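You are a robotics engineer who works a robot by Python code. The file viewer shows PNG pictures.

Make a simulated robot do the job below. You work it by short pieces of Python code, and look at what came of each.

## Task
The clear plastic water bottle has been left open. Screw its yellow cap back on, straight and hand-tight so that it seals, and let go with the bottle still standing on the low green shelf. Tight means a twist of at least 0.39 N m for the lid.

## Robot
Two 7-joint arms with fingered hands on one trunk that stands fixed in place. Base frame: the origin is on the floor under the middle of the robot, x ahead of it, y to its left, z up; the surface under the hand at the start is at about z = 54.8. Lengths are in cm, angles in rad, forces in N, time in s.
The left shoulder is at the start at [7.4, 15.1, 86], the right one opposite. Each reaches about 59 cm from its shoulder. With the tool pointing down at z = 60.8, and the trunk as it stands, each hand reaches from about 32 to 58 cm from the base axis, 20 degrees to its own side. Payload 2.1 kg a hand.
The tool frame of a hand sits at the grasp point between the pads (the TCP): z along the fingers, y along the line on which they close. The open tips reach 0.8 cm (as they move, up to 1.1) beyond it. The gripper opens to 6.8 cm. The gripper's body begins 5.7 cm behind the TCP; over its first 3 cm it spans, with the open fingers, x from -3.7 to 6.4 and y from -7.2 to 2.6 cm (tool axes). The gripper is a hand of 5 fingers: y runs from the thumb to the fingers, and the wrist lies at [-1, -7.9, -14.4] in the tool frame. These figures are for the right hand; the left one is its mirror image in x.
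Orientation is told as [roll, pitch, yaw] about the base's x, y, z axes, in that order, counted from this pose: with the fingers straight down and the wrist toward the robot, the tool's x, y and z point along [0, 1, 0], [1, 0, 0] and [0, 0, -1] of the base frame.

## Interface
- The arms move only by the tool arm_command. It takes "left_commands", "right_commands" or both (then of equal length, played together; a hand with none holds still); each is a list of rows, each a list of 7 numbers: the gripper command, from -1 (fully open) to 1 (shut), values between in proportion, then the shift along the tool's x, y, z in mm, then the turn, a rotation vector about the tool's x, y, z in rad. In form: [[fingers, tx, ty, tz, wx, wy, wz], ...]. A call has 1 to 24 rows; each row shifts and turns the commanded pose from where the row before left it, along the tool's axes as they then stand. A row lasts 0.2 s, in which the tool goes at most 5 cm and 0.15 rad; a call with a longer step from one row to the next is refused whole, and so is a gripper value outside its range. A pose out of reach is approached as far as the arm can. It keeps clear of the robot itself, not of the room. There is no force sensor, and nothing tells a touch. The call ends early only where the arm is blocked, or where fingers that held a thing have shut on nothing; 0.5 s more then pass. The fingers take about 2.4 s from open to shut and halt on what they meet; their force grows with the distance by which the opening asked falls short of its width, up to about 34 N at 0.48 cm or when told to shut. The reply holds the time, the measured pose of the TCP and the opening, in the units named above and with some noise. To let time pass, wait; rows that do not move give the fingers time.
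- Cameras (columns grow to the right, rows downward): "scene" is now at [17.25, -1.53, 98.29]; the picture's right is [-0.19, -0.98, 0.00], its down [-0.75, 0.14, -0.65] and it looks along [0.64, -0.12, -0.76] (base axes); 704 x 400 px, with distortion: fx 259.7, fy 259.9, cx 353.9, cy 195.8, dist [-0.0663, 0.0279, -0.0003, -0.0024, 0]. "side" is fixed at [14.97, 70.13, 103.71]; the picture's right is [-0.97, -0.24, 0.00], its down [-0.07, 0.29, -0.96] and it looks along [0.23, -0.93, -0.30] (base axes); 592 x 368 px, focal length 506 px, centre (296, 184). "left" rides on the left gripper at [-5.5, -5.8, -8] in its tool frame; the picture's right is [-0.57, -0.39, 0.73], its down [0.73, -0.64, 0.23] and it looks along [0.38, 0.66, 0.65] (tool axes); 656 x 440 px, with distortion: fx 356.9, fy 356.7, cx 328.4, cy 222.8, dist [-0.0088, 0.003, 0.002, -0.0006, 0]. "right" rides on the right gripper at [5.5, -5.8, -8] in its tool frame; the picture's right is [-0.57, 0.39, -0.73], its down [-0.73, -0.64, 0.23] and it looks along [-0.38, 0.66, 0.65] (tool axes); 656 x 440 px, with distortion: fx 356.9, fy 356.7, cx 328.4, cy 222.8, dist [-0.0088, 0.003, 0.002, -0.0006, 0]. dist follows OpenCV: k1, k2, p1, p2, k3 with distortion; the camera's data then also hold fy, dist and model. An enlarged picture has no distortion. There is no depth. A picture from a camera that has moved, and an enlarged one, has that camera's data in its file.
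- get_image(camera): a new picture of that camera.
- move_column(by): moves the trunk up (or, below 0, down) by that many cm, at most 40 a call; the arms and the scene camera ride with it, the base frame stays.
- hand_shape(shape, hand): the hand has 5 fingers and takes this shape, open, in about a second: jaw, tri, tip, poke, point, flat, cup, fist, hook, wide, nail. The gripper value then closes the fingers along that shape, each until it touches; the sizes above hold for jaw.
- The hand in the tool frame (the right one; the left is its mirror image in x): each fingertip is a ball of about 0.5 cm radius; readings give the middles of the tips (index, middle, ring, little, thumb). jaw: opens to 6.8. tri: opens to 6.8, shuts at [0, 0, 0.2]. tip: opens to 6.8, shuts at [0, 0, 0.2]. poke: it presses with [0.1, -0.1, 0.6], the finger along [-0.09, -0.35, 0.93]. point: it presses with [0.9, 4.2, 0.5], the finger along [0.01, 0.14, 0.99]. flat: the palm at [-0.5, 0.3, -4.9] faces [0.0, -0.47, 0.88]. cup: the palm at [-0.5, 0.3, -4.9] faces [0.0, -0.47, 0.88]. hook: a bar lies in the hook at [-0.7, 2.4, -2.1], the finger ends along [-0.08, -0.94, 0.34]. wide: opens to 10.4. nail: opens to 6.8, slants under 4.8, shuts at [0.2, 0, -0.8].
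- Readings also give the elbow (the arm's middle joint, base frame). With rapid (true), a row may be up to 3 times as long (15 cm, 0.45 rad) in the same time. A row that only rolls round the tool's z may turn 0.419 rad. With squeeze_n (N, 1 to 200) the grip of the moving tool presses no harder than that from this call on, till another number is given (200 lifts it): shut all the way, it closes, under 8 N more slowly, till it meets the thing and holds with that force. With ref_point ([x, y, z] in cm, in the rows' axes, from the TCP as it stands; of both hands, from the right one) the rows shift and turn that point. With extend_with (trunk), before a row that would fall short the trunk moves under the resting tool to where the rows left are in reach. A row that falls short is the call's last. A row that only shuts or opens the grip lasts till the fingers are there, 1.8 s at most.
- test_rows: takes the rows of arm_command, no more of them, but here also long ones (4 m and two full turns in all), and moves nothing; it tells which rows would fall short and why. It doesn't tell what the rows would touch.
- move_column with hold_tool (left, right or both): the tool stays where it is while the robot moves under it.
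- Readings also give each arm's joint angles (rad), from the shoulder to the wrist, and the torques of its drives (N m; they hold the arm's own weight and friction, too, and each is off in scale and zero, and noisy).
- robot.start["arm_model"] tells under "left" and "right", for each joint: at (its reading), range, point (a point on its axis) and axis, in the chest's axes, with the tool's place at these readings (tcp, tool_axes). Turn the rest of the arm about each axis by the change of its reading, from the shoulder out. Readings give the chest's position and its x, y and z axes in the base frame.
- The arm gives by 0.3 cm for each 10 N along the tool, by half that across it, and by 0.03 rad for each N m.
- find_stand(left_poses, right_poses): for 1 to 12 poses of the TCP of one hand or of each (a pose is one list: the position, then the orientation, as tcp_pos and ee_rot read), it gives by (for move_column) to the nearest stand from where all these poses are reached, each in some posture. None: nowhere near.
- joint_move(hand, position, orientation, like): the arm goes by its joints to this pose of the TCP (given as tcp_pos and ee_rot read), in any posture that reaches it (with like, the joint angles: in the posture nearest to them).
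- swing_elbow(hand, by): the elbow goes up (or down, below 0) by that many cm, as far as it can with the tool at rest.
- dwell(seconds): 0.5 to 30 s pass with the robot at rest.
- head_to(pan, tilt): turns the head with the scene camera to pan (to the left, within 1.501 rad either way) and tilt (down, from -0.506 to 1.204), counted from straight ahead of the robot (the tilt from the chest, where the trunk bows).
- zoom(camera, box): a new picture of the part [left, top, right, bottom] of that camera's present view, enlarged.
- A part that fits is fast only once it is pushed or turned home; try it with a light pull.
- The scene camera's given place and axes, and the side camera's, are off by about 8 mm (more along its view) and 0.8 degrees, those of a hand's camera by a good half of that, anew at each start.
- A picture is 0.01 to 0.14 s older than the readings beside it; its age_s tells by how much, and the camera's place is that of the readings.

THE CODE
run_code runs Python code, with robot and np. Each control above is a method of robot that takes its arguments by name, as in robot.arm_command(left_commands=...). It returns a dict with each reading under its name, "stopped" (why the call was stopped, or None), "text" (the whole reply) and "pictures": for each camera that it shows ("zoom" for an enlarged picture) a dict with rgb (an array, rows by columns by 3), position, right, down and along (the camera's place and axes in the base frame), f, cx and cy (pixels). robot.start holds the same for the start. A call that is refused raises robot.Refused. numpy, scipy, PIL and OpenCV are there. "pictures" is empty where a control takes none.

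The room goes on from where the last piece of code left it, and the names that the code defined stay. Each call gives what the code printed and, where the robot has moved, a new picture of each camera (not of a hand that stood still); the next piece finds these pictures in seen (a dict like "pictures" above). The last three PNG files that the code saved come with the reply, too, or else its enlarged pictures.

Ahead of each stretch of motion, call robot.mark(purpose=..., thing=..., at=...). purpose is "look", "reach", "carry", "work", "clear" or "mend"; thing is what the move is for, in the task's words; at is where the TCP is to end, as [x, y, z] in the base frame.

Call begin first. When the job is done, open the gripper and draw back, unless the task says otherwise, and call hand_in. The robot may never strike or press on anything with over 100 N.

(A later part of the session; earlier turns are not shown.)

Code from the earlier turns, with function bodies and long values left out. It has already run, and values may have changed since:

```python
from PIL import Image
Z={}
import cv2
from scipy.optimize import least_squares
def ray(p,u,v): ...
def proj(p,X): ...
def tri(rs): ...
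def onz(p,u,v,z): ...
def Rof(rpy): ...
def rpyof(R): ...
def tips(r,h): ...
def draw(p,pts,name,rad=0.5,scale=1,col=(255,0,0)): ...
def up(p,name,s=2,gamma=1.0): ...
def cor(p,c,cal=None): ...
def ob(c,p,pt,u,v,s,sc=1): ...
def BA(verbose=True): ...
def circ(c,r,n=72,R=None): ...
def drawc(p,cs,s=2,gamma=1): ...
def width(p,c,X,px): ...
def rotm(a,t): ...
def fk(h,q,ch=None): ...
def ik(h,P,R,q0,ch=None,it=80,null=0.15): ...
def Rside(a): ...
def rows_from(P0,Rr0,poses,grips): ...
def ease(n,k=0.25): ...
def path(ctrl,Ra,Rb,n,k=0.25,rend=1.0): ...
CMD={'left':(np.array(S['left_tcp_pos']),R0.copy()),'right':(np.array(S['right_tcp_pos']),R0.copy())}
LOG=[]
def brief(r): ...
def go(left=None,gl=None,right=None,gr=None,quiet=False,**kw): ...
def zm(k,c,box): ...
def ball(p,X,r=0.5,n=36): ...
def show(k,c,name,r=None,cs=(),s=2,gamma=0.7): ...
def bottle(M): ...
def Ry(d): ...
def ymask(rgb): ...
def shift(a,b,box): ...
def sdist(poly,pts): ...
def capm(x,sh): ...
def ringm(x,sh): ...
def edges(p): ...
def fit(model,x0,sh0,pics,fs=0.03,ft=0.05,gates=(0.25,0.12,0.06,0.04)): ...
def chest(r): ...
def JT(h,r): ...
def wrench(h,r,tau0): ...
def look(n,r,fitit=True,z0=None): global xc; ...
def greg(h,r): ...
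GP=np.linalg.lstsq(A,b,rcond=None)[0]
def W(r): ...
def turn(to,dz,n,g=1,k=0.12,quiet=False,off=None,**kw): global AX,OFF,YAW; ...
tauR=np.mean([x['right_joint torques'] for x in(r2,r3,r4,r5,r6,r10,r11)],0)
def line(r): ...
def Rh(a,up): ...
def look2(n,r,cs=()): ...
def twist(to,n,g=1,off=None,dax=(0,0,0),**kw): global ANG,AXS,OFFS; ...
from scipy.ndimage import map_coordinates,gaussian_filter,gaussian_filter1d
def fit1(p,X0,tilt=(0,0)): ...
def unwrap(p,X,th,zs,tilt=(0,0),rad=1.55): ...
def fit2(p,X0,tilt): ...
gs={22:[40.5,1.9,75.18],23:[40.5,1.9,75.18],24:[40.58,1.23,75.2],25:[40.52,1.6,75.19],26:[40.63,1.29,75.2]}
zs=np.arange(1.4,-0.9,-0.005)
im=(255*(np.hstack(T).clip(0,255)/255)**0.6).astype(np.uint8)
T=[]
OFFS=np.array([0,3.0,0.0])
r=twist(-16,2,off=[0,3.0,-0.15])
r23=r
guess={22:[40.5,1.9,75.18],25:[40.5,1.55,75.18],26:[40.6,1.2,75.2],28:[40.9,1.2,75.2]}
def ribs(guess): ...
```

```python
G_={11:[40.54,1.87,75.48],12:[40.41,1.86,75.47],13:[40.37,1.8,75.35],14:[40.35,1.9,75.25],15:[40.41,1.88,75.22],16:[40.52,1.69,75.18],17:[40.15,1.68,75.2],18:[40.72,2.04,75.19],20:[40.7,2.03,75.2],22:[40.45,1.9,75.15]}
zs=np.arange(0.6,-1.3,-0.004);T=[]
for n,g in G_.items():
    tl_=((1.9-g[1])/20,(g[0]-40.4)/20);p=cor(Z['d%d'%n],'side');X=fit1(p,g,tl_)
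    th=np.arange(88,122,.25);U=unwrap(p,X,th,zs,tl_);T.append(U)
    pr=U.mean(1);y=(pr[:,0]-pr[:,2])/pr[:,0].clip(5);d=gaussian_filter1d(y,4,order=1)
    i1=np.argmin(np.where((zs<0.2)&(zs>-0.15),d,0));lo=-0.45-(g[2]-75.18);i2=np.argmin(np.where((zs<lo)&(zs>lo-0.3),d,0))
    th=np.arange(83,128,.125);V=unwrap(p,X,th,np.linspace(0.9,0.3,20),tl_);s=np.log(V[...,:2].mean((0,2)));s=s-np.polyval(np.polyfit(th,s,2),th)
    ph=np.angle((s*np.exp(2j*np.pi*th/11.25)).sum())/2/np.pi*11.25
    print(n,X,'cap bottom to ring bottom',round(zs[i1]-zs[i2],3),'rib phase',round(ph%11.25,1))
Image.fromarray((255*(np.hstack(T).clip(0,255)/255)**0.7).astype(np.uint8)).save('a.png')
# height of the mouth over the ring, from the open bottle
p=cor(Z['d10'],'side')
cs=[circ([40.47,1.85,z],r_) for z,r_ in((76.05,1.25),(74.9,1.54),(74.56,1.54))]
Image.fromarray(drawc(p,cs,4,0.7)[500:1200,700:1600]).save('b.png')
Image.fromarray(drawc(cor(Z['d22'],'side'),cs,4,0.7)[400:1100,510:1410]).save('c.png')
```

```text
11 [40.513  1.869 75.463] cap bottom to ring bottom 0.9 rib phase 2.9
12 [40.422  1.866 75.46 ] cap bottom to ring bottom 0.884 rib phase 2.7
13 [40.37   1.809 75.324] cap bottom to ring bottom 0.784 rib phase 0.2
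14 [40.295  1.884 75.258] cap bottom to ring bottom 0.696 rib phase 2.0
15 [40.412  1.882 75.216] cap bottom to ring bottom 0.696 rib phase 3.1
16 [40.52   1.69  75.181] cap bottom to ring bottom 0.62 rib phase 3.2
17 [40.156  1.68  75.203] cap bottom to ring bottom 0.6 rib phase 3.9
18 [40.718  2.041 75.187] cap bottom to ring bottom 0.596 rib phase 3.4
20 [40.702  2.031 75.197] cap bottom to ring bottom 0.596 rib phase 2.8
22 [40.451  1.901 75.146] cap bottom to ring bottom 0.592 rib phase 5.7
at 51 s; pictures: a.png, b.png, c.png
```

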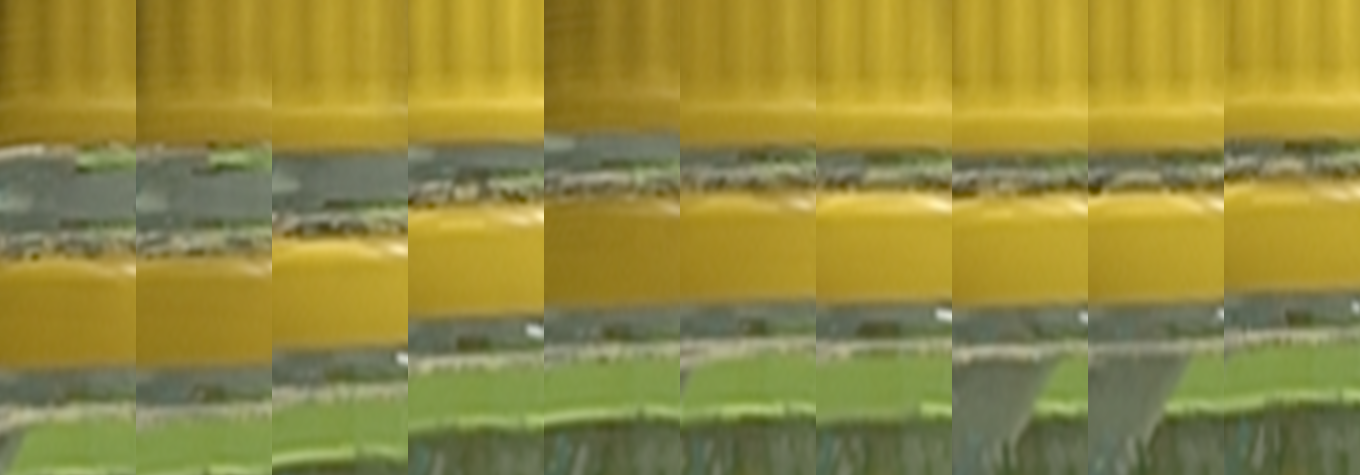

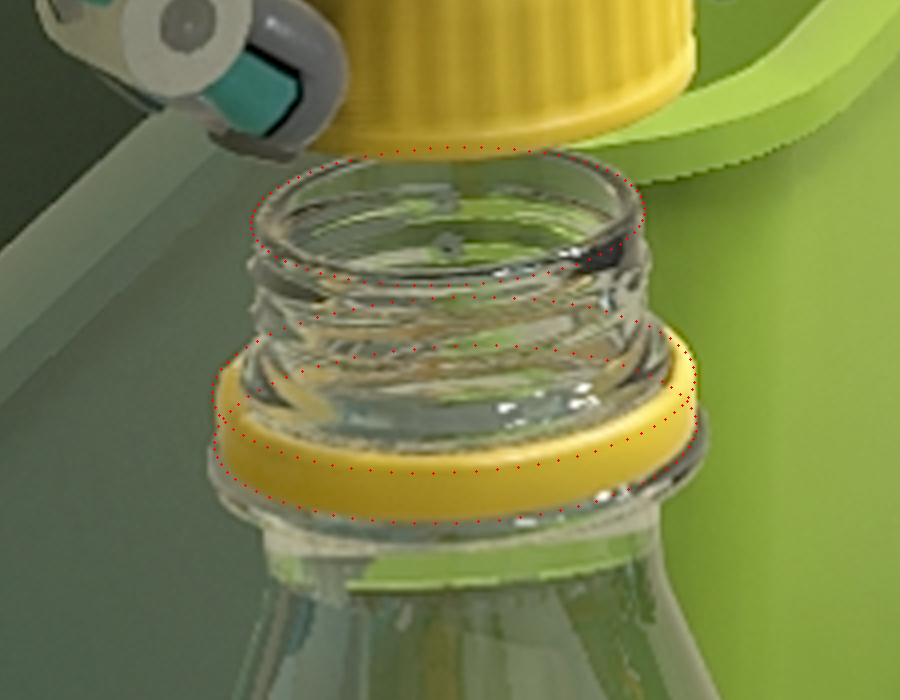

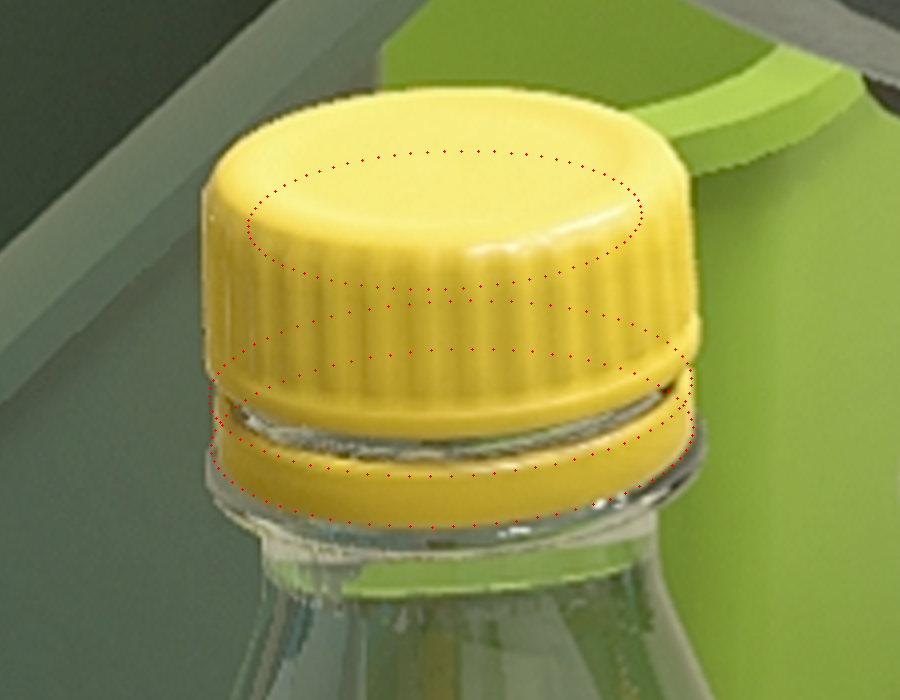

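```python
robot.mark(purpose='reach',thing='yellow cap',at=[40.3,1.85,75.8])
r=go(left=[CMD['left']],gl=-1);r24=r
print(np.array(r23['left_joint torques'])-r['left_joint torques'],np.array(r23['right_joint torques'])-r['right_joint torques'])
print(wrench('left',r23,np.array(r['left_joint torques'])),wrench('right',r23,np.array(r['right_joint torques'])));print(JT('left',r))
look2(30,r)
```

```text
t 52.7 stopped None chest [5.83, -0.06, 86.38]
  left [41.23, 2.58, 75.85] [1.571, -0.003, -1.854] gap 5.93 err [-0.18  0.02 -0.03] [-0.003  0.001 -0.004]
    q [1.883, 0.923, -2.115, 2.194, -1.054, -0.565, 0.869] tau [4.37, -0.37, 2.66, 0.15, -0.19, -0.49, 0.02]
    tips [[-0.06, 3.83, 0.14], [0.65, -0.29, -2.93], [1.75, -0.43, -3.78], [2.4, -0.51, -4.21], [-0.02, -3.89, 0.08]]
  right [40.55, 2.3, 65.11] [1.571, 0.008, -0.313] gap 5.94 err [ 0.06 -0.04  0.11] [0.003 0.008 0.001]
    q [0.367, 0.344, -0.653, 1.756, -0.405, -0.093, 2.325] tau [1.5, 0.03, -1.17, 1.85, -0.23, 0.45, -0.25]
    tips [[0.36, 3.52, 0.22], [-0.77, 3.25, 0.29], [-1.84, 3.21, 0.08], [-2.78, 3.7, -1.22], [0.14, -3.06, 0.34]]
[-0.78 -0.41 -0.51  0.28 -0.16  0.87  0.04] [ 0.31 -0.35 -0.88  0.17  0.25  0.27  0.09]
[ 1.704  0.878 -2.169  0.026  0.03  -1.154] [ 1.778  2.51  -0.222  0.061  0.123  0.456]
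[[ 0.1   -0.     0.335  0.    -1.    -0.   ]
 [ 0.124  0.327  0.009 -0.068 -0.     0.998]
 [ 0.075 -0.074  0.342 -0.602 -0.797 -0.042]
 [-0.282 -0.198  0.043 -0.353  0.313 -0.882]
 [ 0.039  0.045 -0.076 -0.23   0.884  0.406]
 [-0.079 -0.069 -0.124  0.614  0.455 -0.645]
 [-0.008 -0.006 -0.023 -0.599  0.801 -0.004]]
at 54 s; pictures: scene, left, side, a.png, b.png, c.png
```

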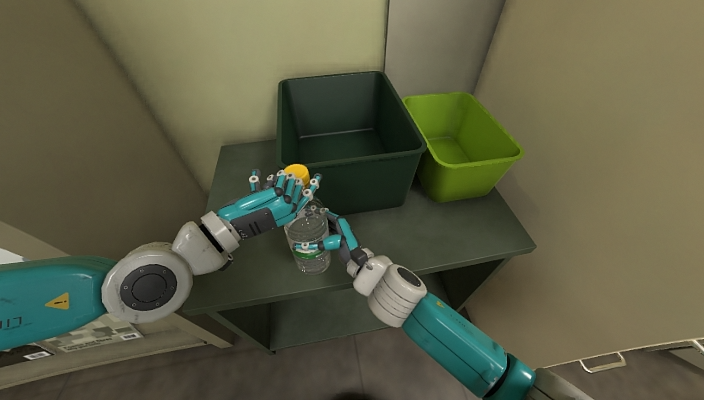

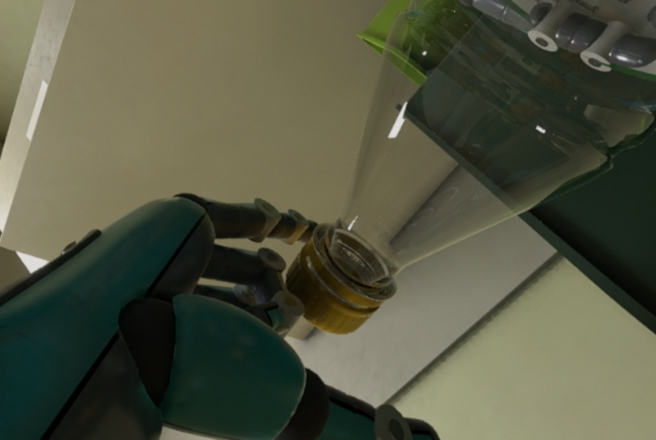

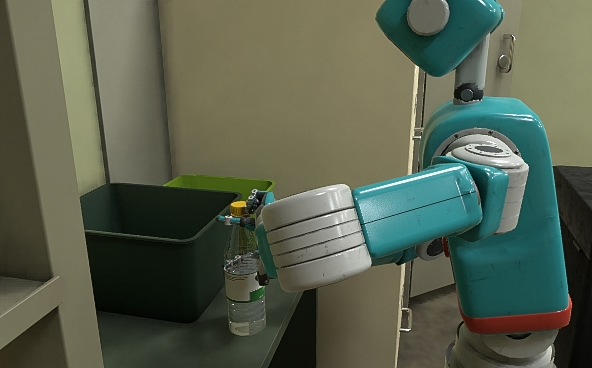

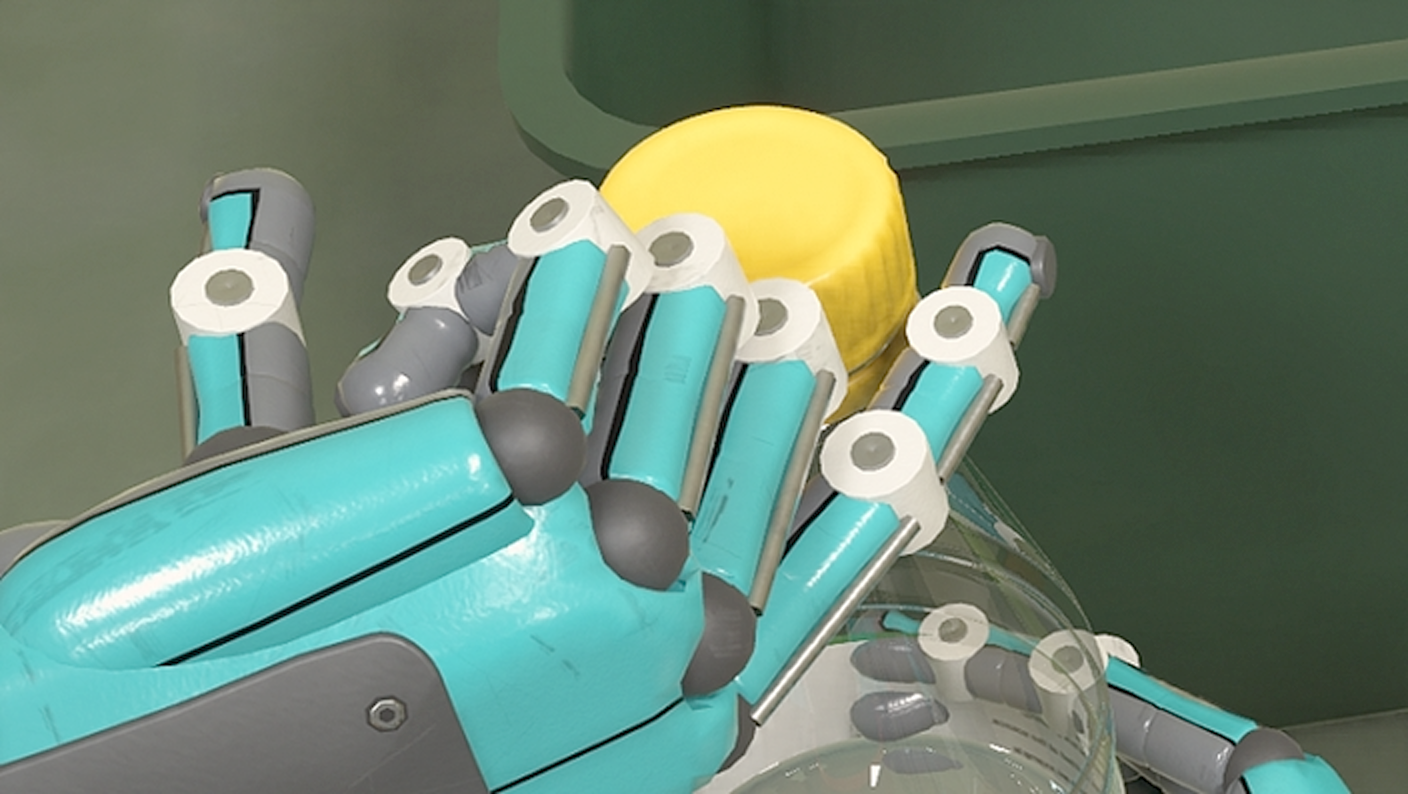

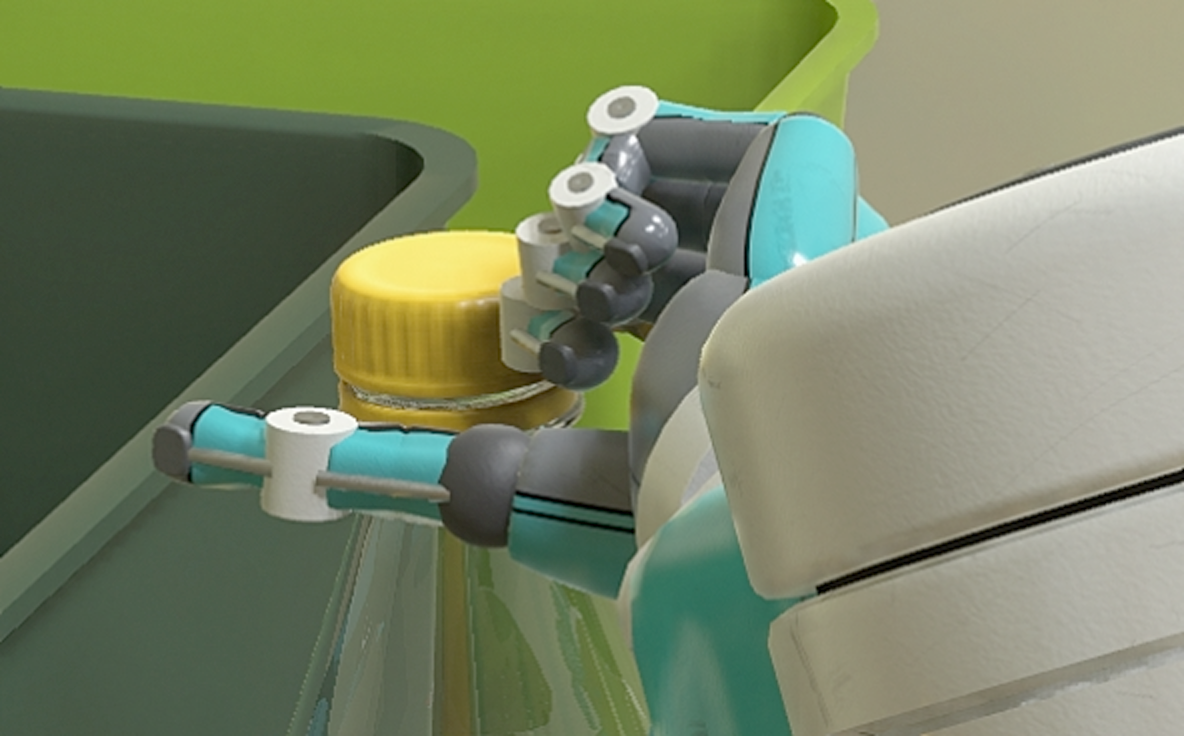

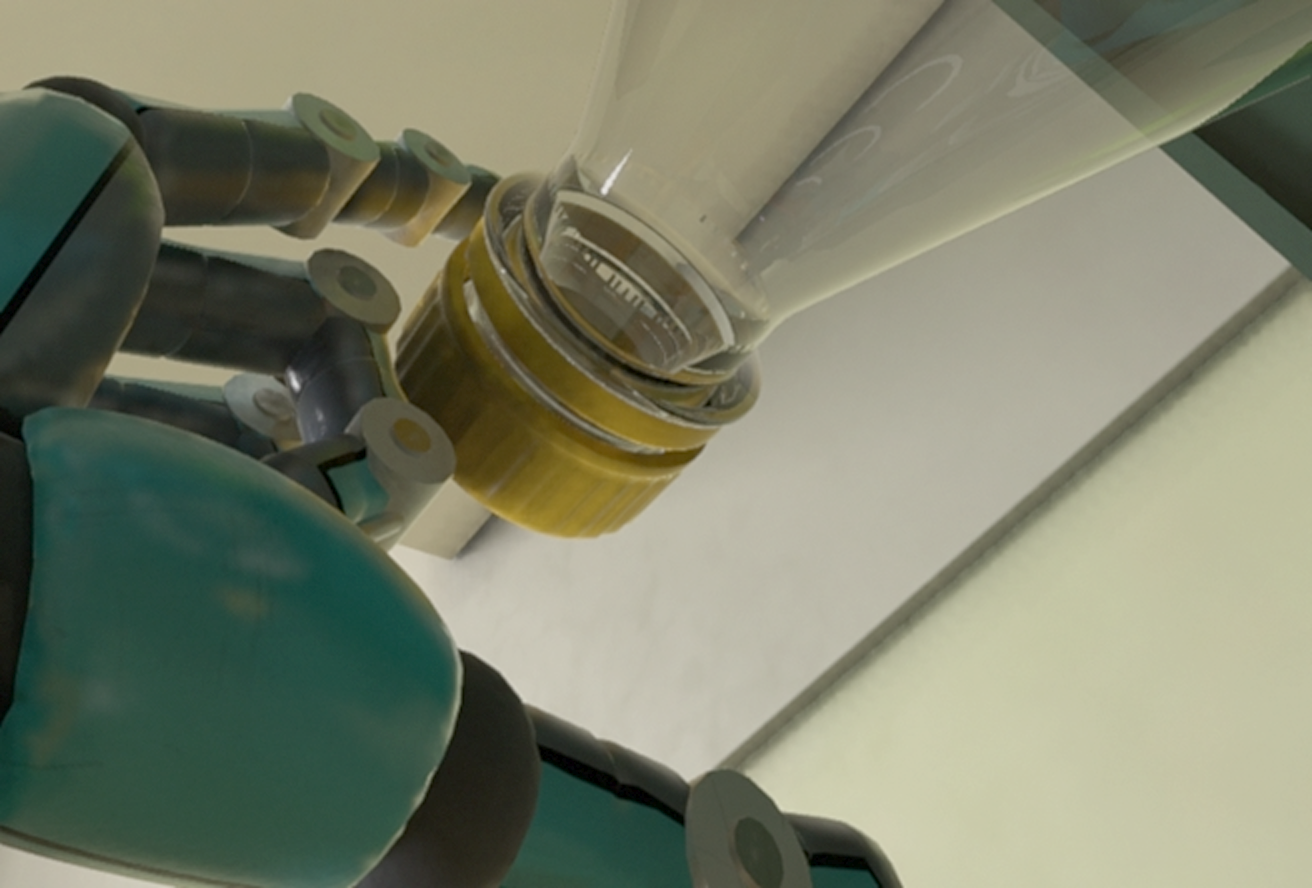

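```python
AXS=np.array([40.6,1.98,75.88]);OFFS=CMD['left'][1].T@(AXS-CMD['left'][0]);print(OFFS)
r=twist(14,6,g=-1,off=[0,-0.03,2.6],quiet=True)
if not r['stopped']:
    r=robot.hand_shape(shape='tri',hand='left');LOG.append(r)
brief(r);r25=r
look2(31,r)
pics=[cor(Z['s31'],'scene'),cor(Z['d31'],'side'),cor(Z['l31'],'left')]
Xs=[fit1(pics[0],[40.6,1.8,75.18]),fit1(pics[1],[40.6,1.8,75.18]),fit2(pics[2],[40.6,1.8,75.18],(0,0))];print(Xs)
XC,e=tri([(p['position'],(X-p['position'])/np.linalg.norm(X-p['position'])) for p,X in zip(pics,Xs)]);print(XC,e)
```

```text
[ 0.     0.778 -0.616]
L [ 1.33  2.66  0.22 -0.02 -0.19 -0.59] R [ 0.53 -1.49 -0.4  -0.08 -0.07  0.15]
t 58.9 stopped None chest [5.87, 0.06, 86.56]
  left [38.11, 1.38, 75.83] [1.573, -0.002, -1.333] gap 6.22 err [ 0.03  0.06 -0.05] [-0.001 -0.003 -0.007]
    q [1.752, 0.517, -2.059, 2.423, -0.443, -1.58, 0.288] tau [4.31, 0.05, 1.96, 0.65, -0.51, -0.18, 0.03]
    tips [[-0.49, 3.55, 0.23], [0.55, 3.46, 0.23], [1.75, -0.43, -3.78], [2.4, -0.51, -4.21], [-0.02, -3.89, 0.08]]
  right [40.55, 2.37, 65.12] [1.57, 0.003, -0.315] gap 5.99 err [0.06 0.03 0.12] [ 0.     0.003 -0.001]
    q [0.361, 0.337, -0.649, 1.751, -0.412, -0.089, 2.32] tau [2.29, 0.17, 1.33, 1.36, -0.13, 0.16, -0.08]
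    tips [[0.5, 3.38, 0.31], [-0.65, 3.14, 0.26], [-1.65, 3.26, 0.2], [-2.78, 3.7, -1.22], [-0.03, -3.23, 0.29]]
[array([40.581,  1.995, 75.136]), array([40.509,  1.793, 75.133]), array([40.633,  1.848, 75.175])]
[40.5    1.922 75.165] [0.07, 0.04, 0.07]
at 59 s; pictures: scene, left, side, a.png, b.png, c.png
```

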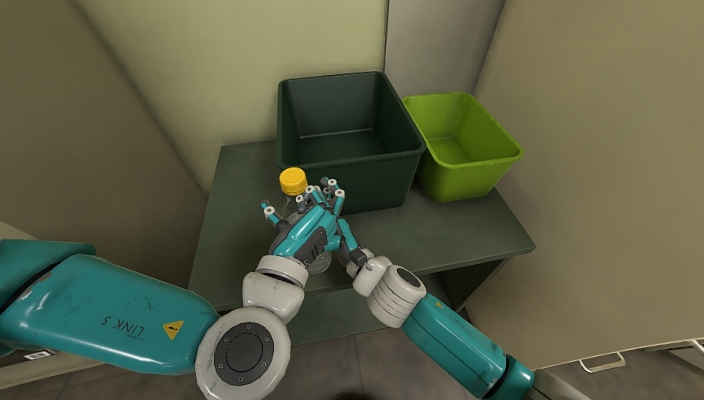

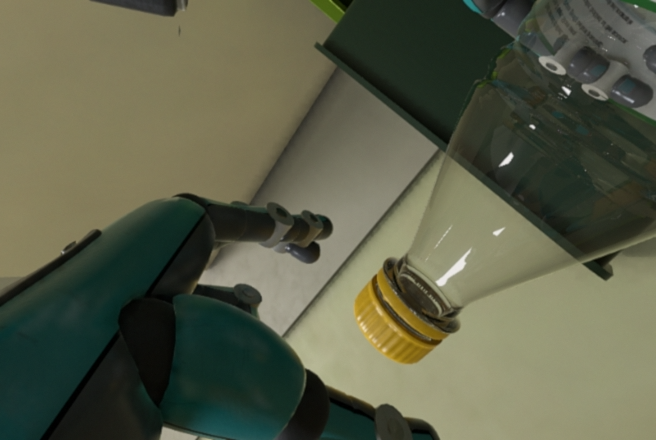

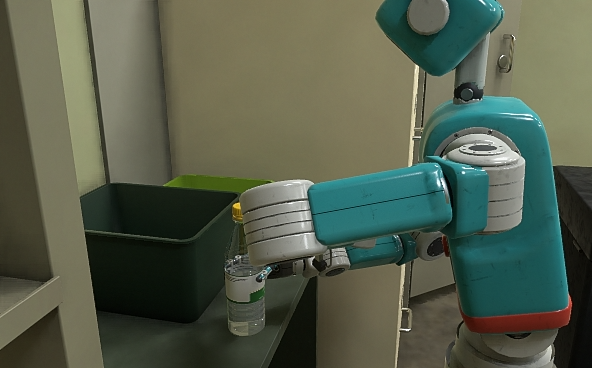

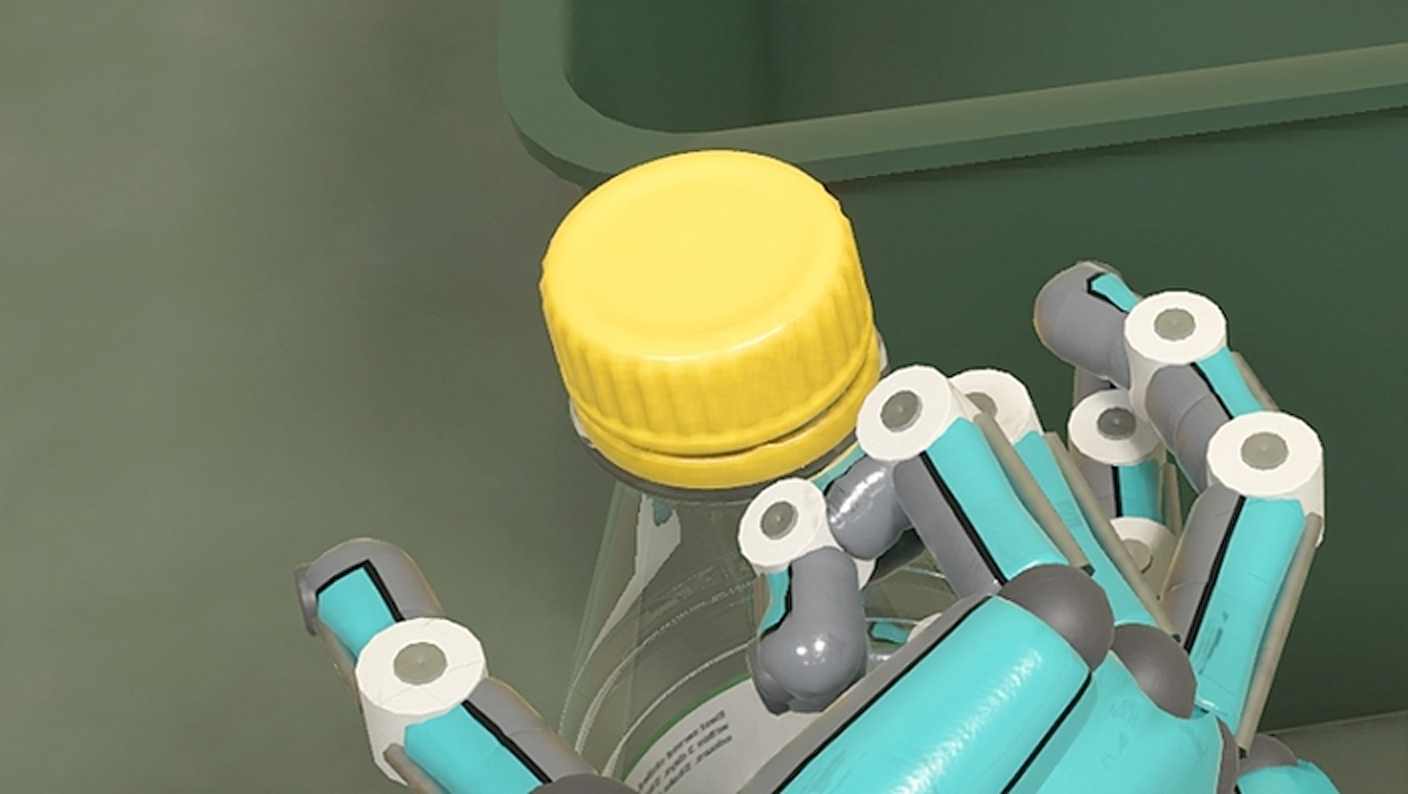

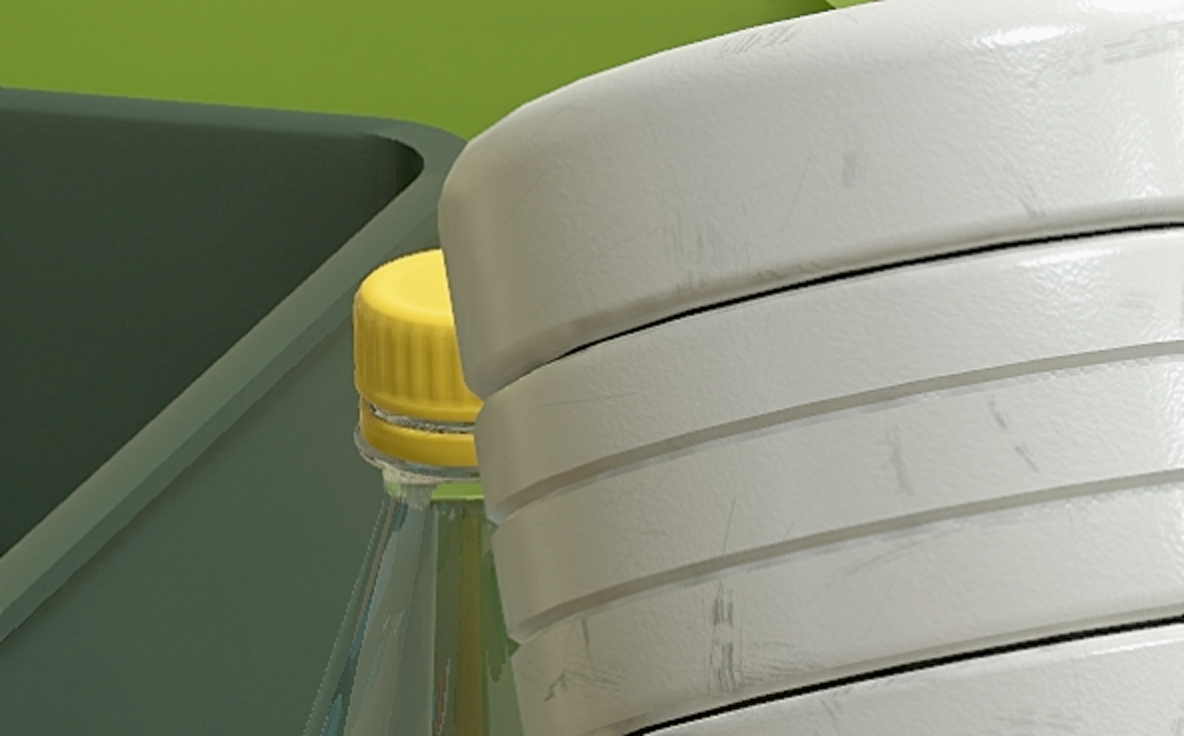

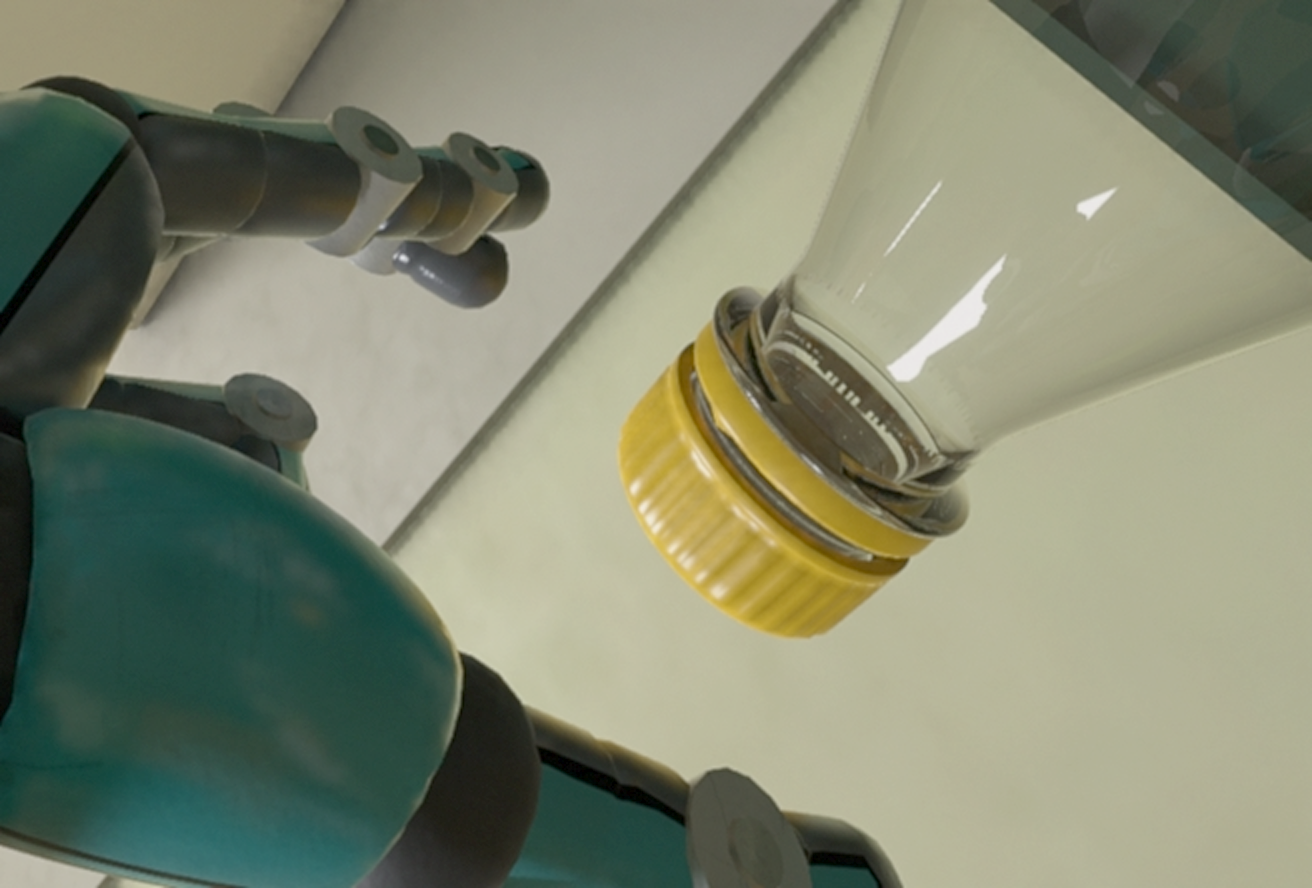

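```python
r=twist(14,5,g=[-0.8,-0.6,-0.45,-0.3,-0.2],off=[0,0.05,0.2],dax=np.array([40.53,1.9,75.81])-AXS);r26=r
Z['rb2']=robot.get_image(camera='right')['pictures']['right']
look2(32,r)
p=cor(Z['l32'],'left');X=fit2(p,XC,(0,0));Rm=Rof(r['left_ee_rot']);print(X,Rm.T@(X+[0,0,0.63]-r['left_tcp_pos']),Rm.T@(XC+[0,0,0.63]-r['left_tcp_pos']))
```

```text
t 60.4 stopped None chest [5.88, 0.07, 86.56]
  left [40.31, 1.97, 75.82] [1.573, -0.002, -1.331] gap 4.11 err [-0.01  0.07  0.01] [-0.001 -0.003 -0.005]
    q [1.777, 0.569, -2.047, 2.346, -0.433, -1.45, 0.325] tau [4.55, 0.09, 2.05, 0.33, -0.5, -0.17, 0.02]
    tips [[-0.64, 2.51, 0.34], [0.65, 2.38, 0.18], [1.73, -0.51, -3.6], [2.33, -0.57, -3.98], [-0.1, -2.48, 0.22]]
  right [40.55, 2.37, 65.1] [1.569, 0.001, -0.313] gap 6.0 err [0.06 0.03 0.1 ] [-0.001  0.002  0.001]
    q [0.361, 0.337, -0.649, 1.751, -0.412, -0.086, 2.32] tau [2.12, -0.11, 1.27, 2.0, -0.05, 0.19, -0.03]
    tips [[0.5, 3.38, 0.31], [-0.56, 3.28, 0.3], [-1.82, 3.35, 0.2], [-2.78, 3.7, -1.22], [-0.03, -3.23, 0.29]]
L [ 1.07  0.43  0.53  0.07 -0.12 -0.14] R [-1.98 -0.04  0.39  0.02 -0.07 -0.37]
[40.437  1.857 75.208] [0.018 0.14  0.097] [-0.026  0.091  0.173]
at 60 s; pictures: scene, left, side, a.png, b.png, c.png
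```

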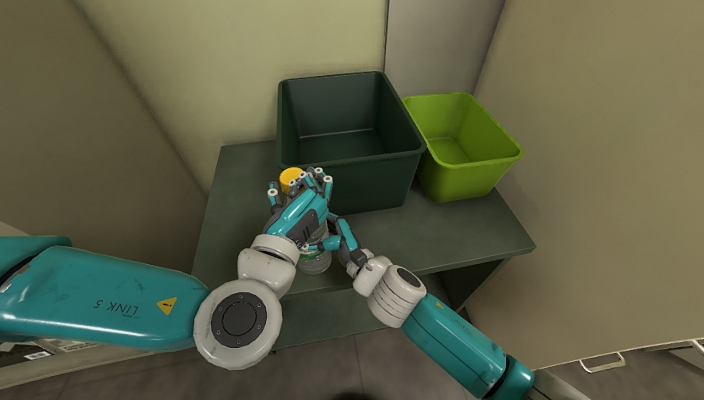

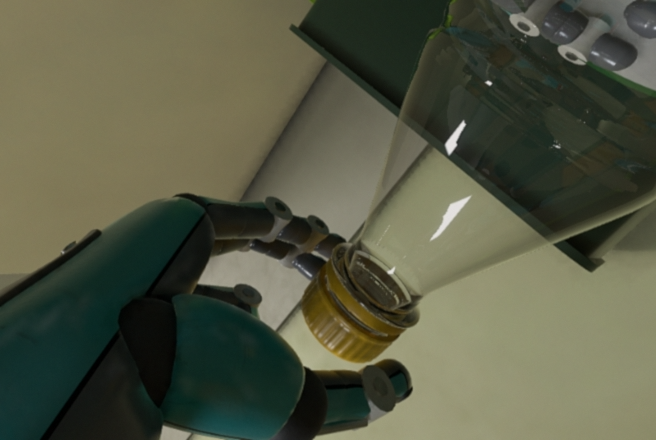

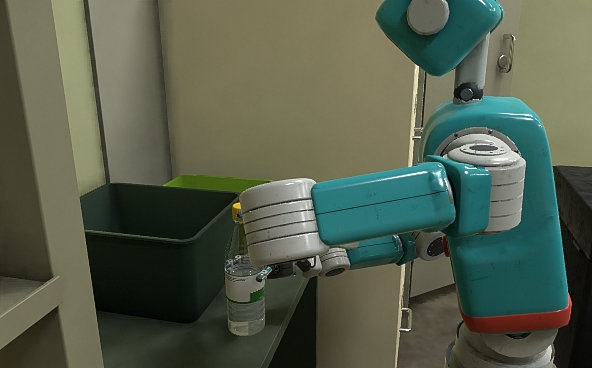

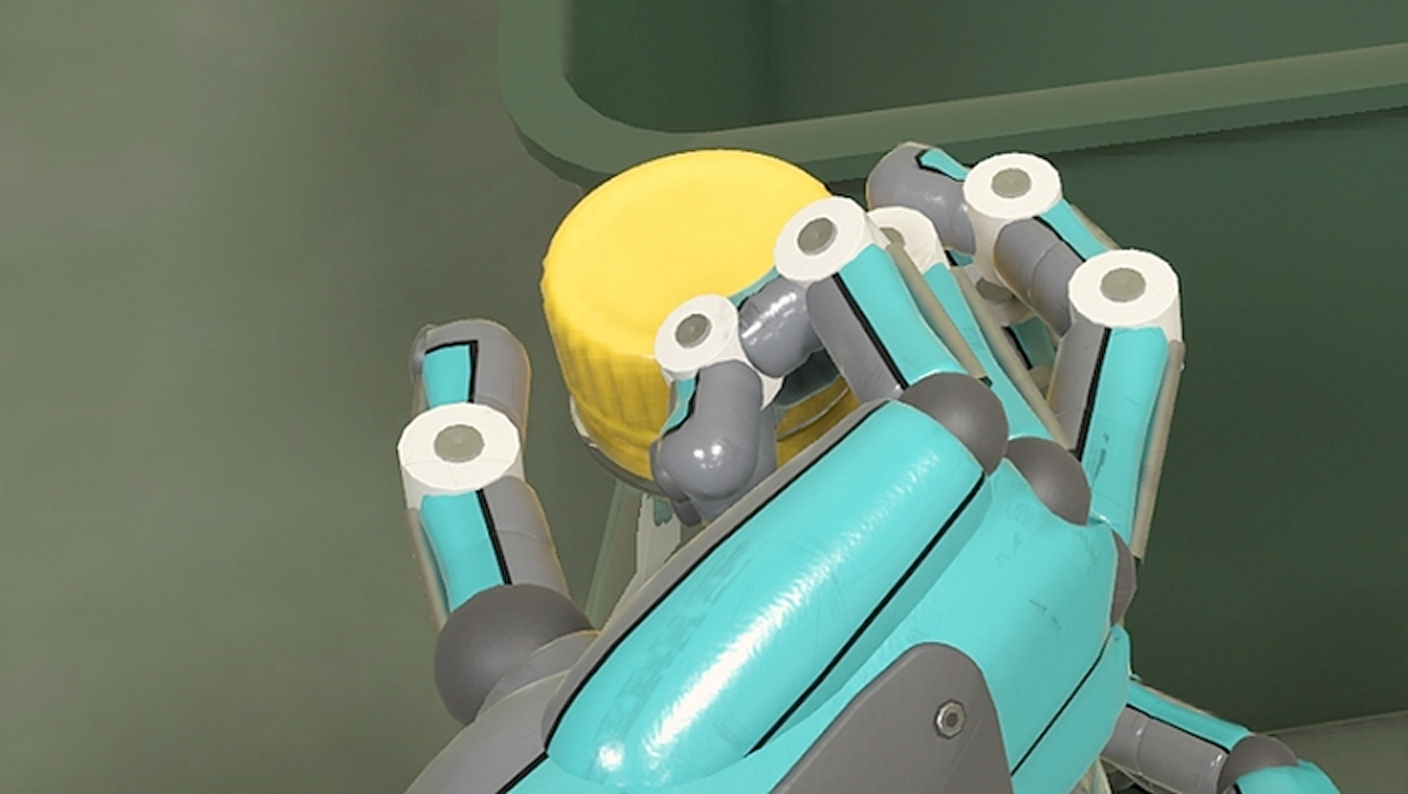

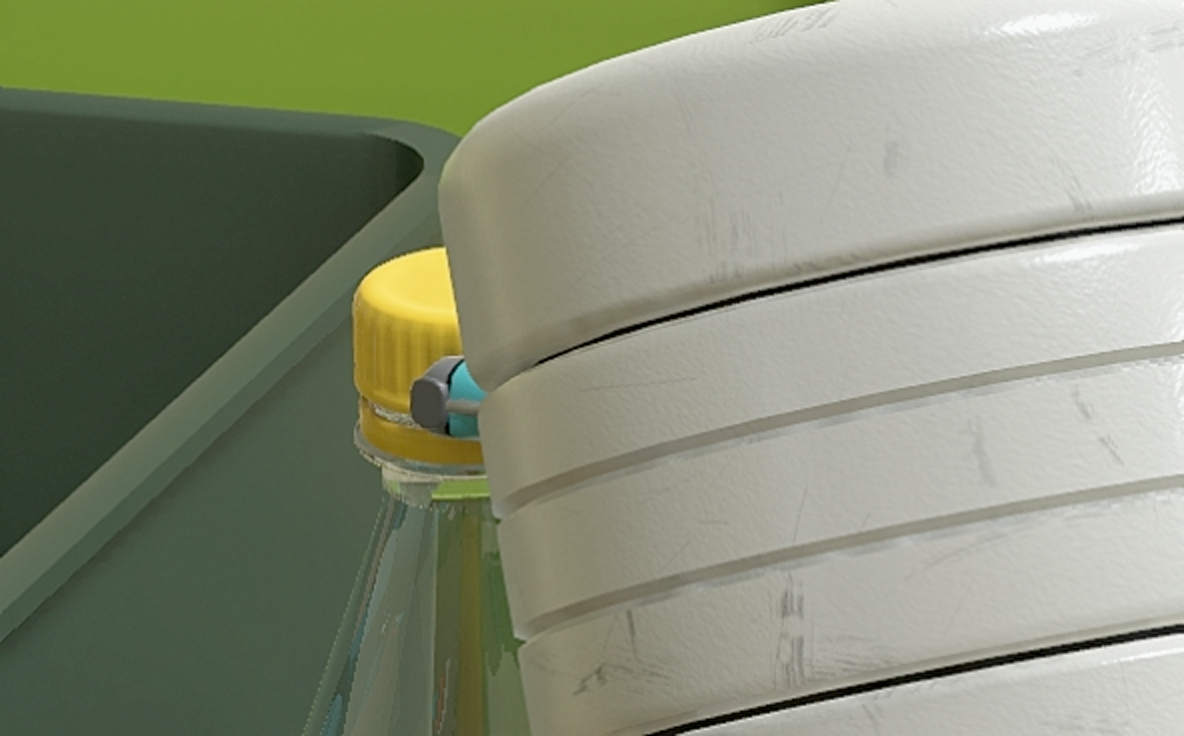

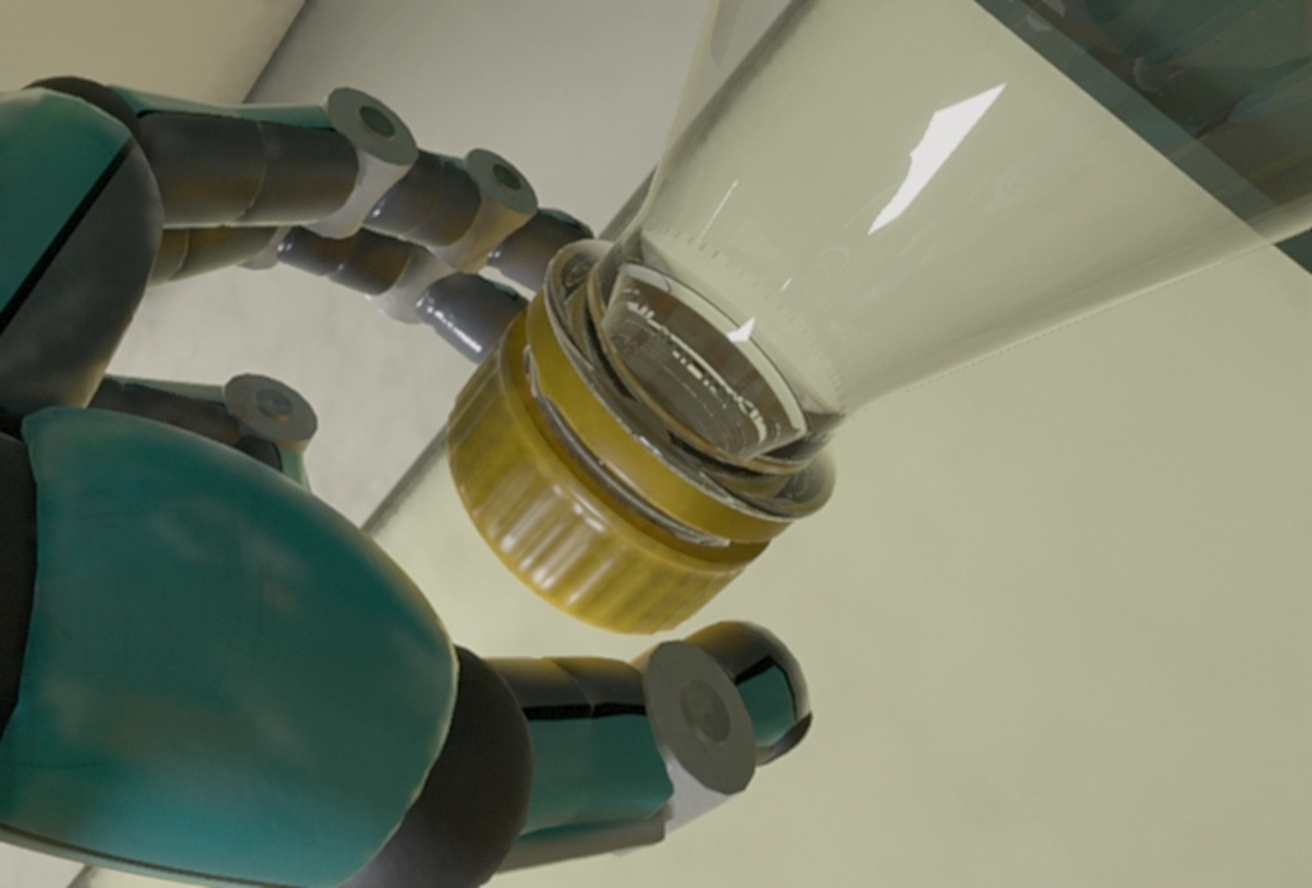

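```python
r=go(left=[CMD['left']],gl=1,squeeze_n=200);r27=r
look2(33,r)
```

```text
t 61.9 stopped None chest [5.88, -0.07, 86.53]
  left [40.29, 2.0, 75.98] [1.57, -0.002, -1.328] gap 2.18 err [-0.03  0.1   0.17] [-0.002  0.    -0.002]
    q [1.78, 0.572, -2.042, 2.347, -0.422, -1.45, 0.323] tau [2.82, -0.42, 0.41, 0.78, 0.68, 0.77, 0.29]
    tips [[-0.99, 1.88, 0.29], [0.81, 0.58, -0.11], [1.61, -0.59, -3.99], [2.4, -0.62, -4.41], [-0.09, -1.18, -0.02]]
  right [40.47, 2.15, 65.04] [1.57, 0.0, -0.315] gap 6.01 err [-0.02 -0.19  0.04] [-0.001  0.    -0.001]
    q [0.363, 0.339, -0.646, 1.747, -0.412, -0.082, 2.32] tau [2.35, -0.73, -0.77, 1.59, 0.0, 0.33, -0.04]
    tips [[0.44, 3.39, 0.28], [-0.73, 3.17, 0.43], [-1.76, 3.27, 0.09], [-2.78, 3.7, -1.22], [0.12, -3.21, 0.34]]
at 62 s; pictures: scene, left, side, a.png, b.png, c.png
```

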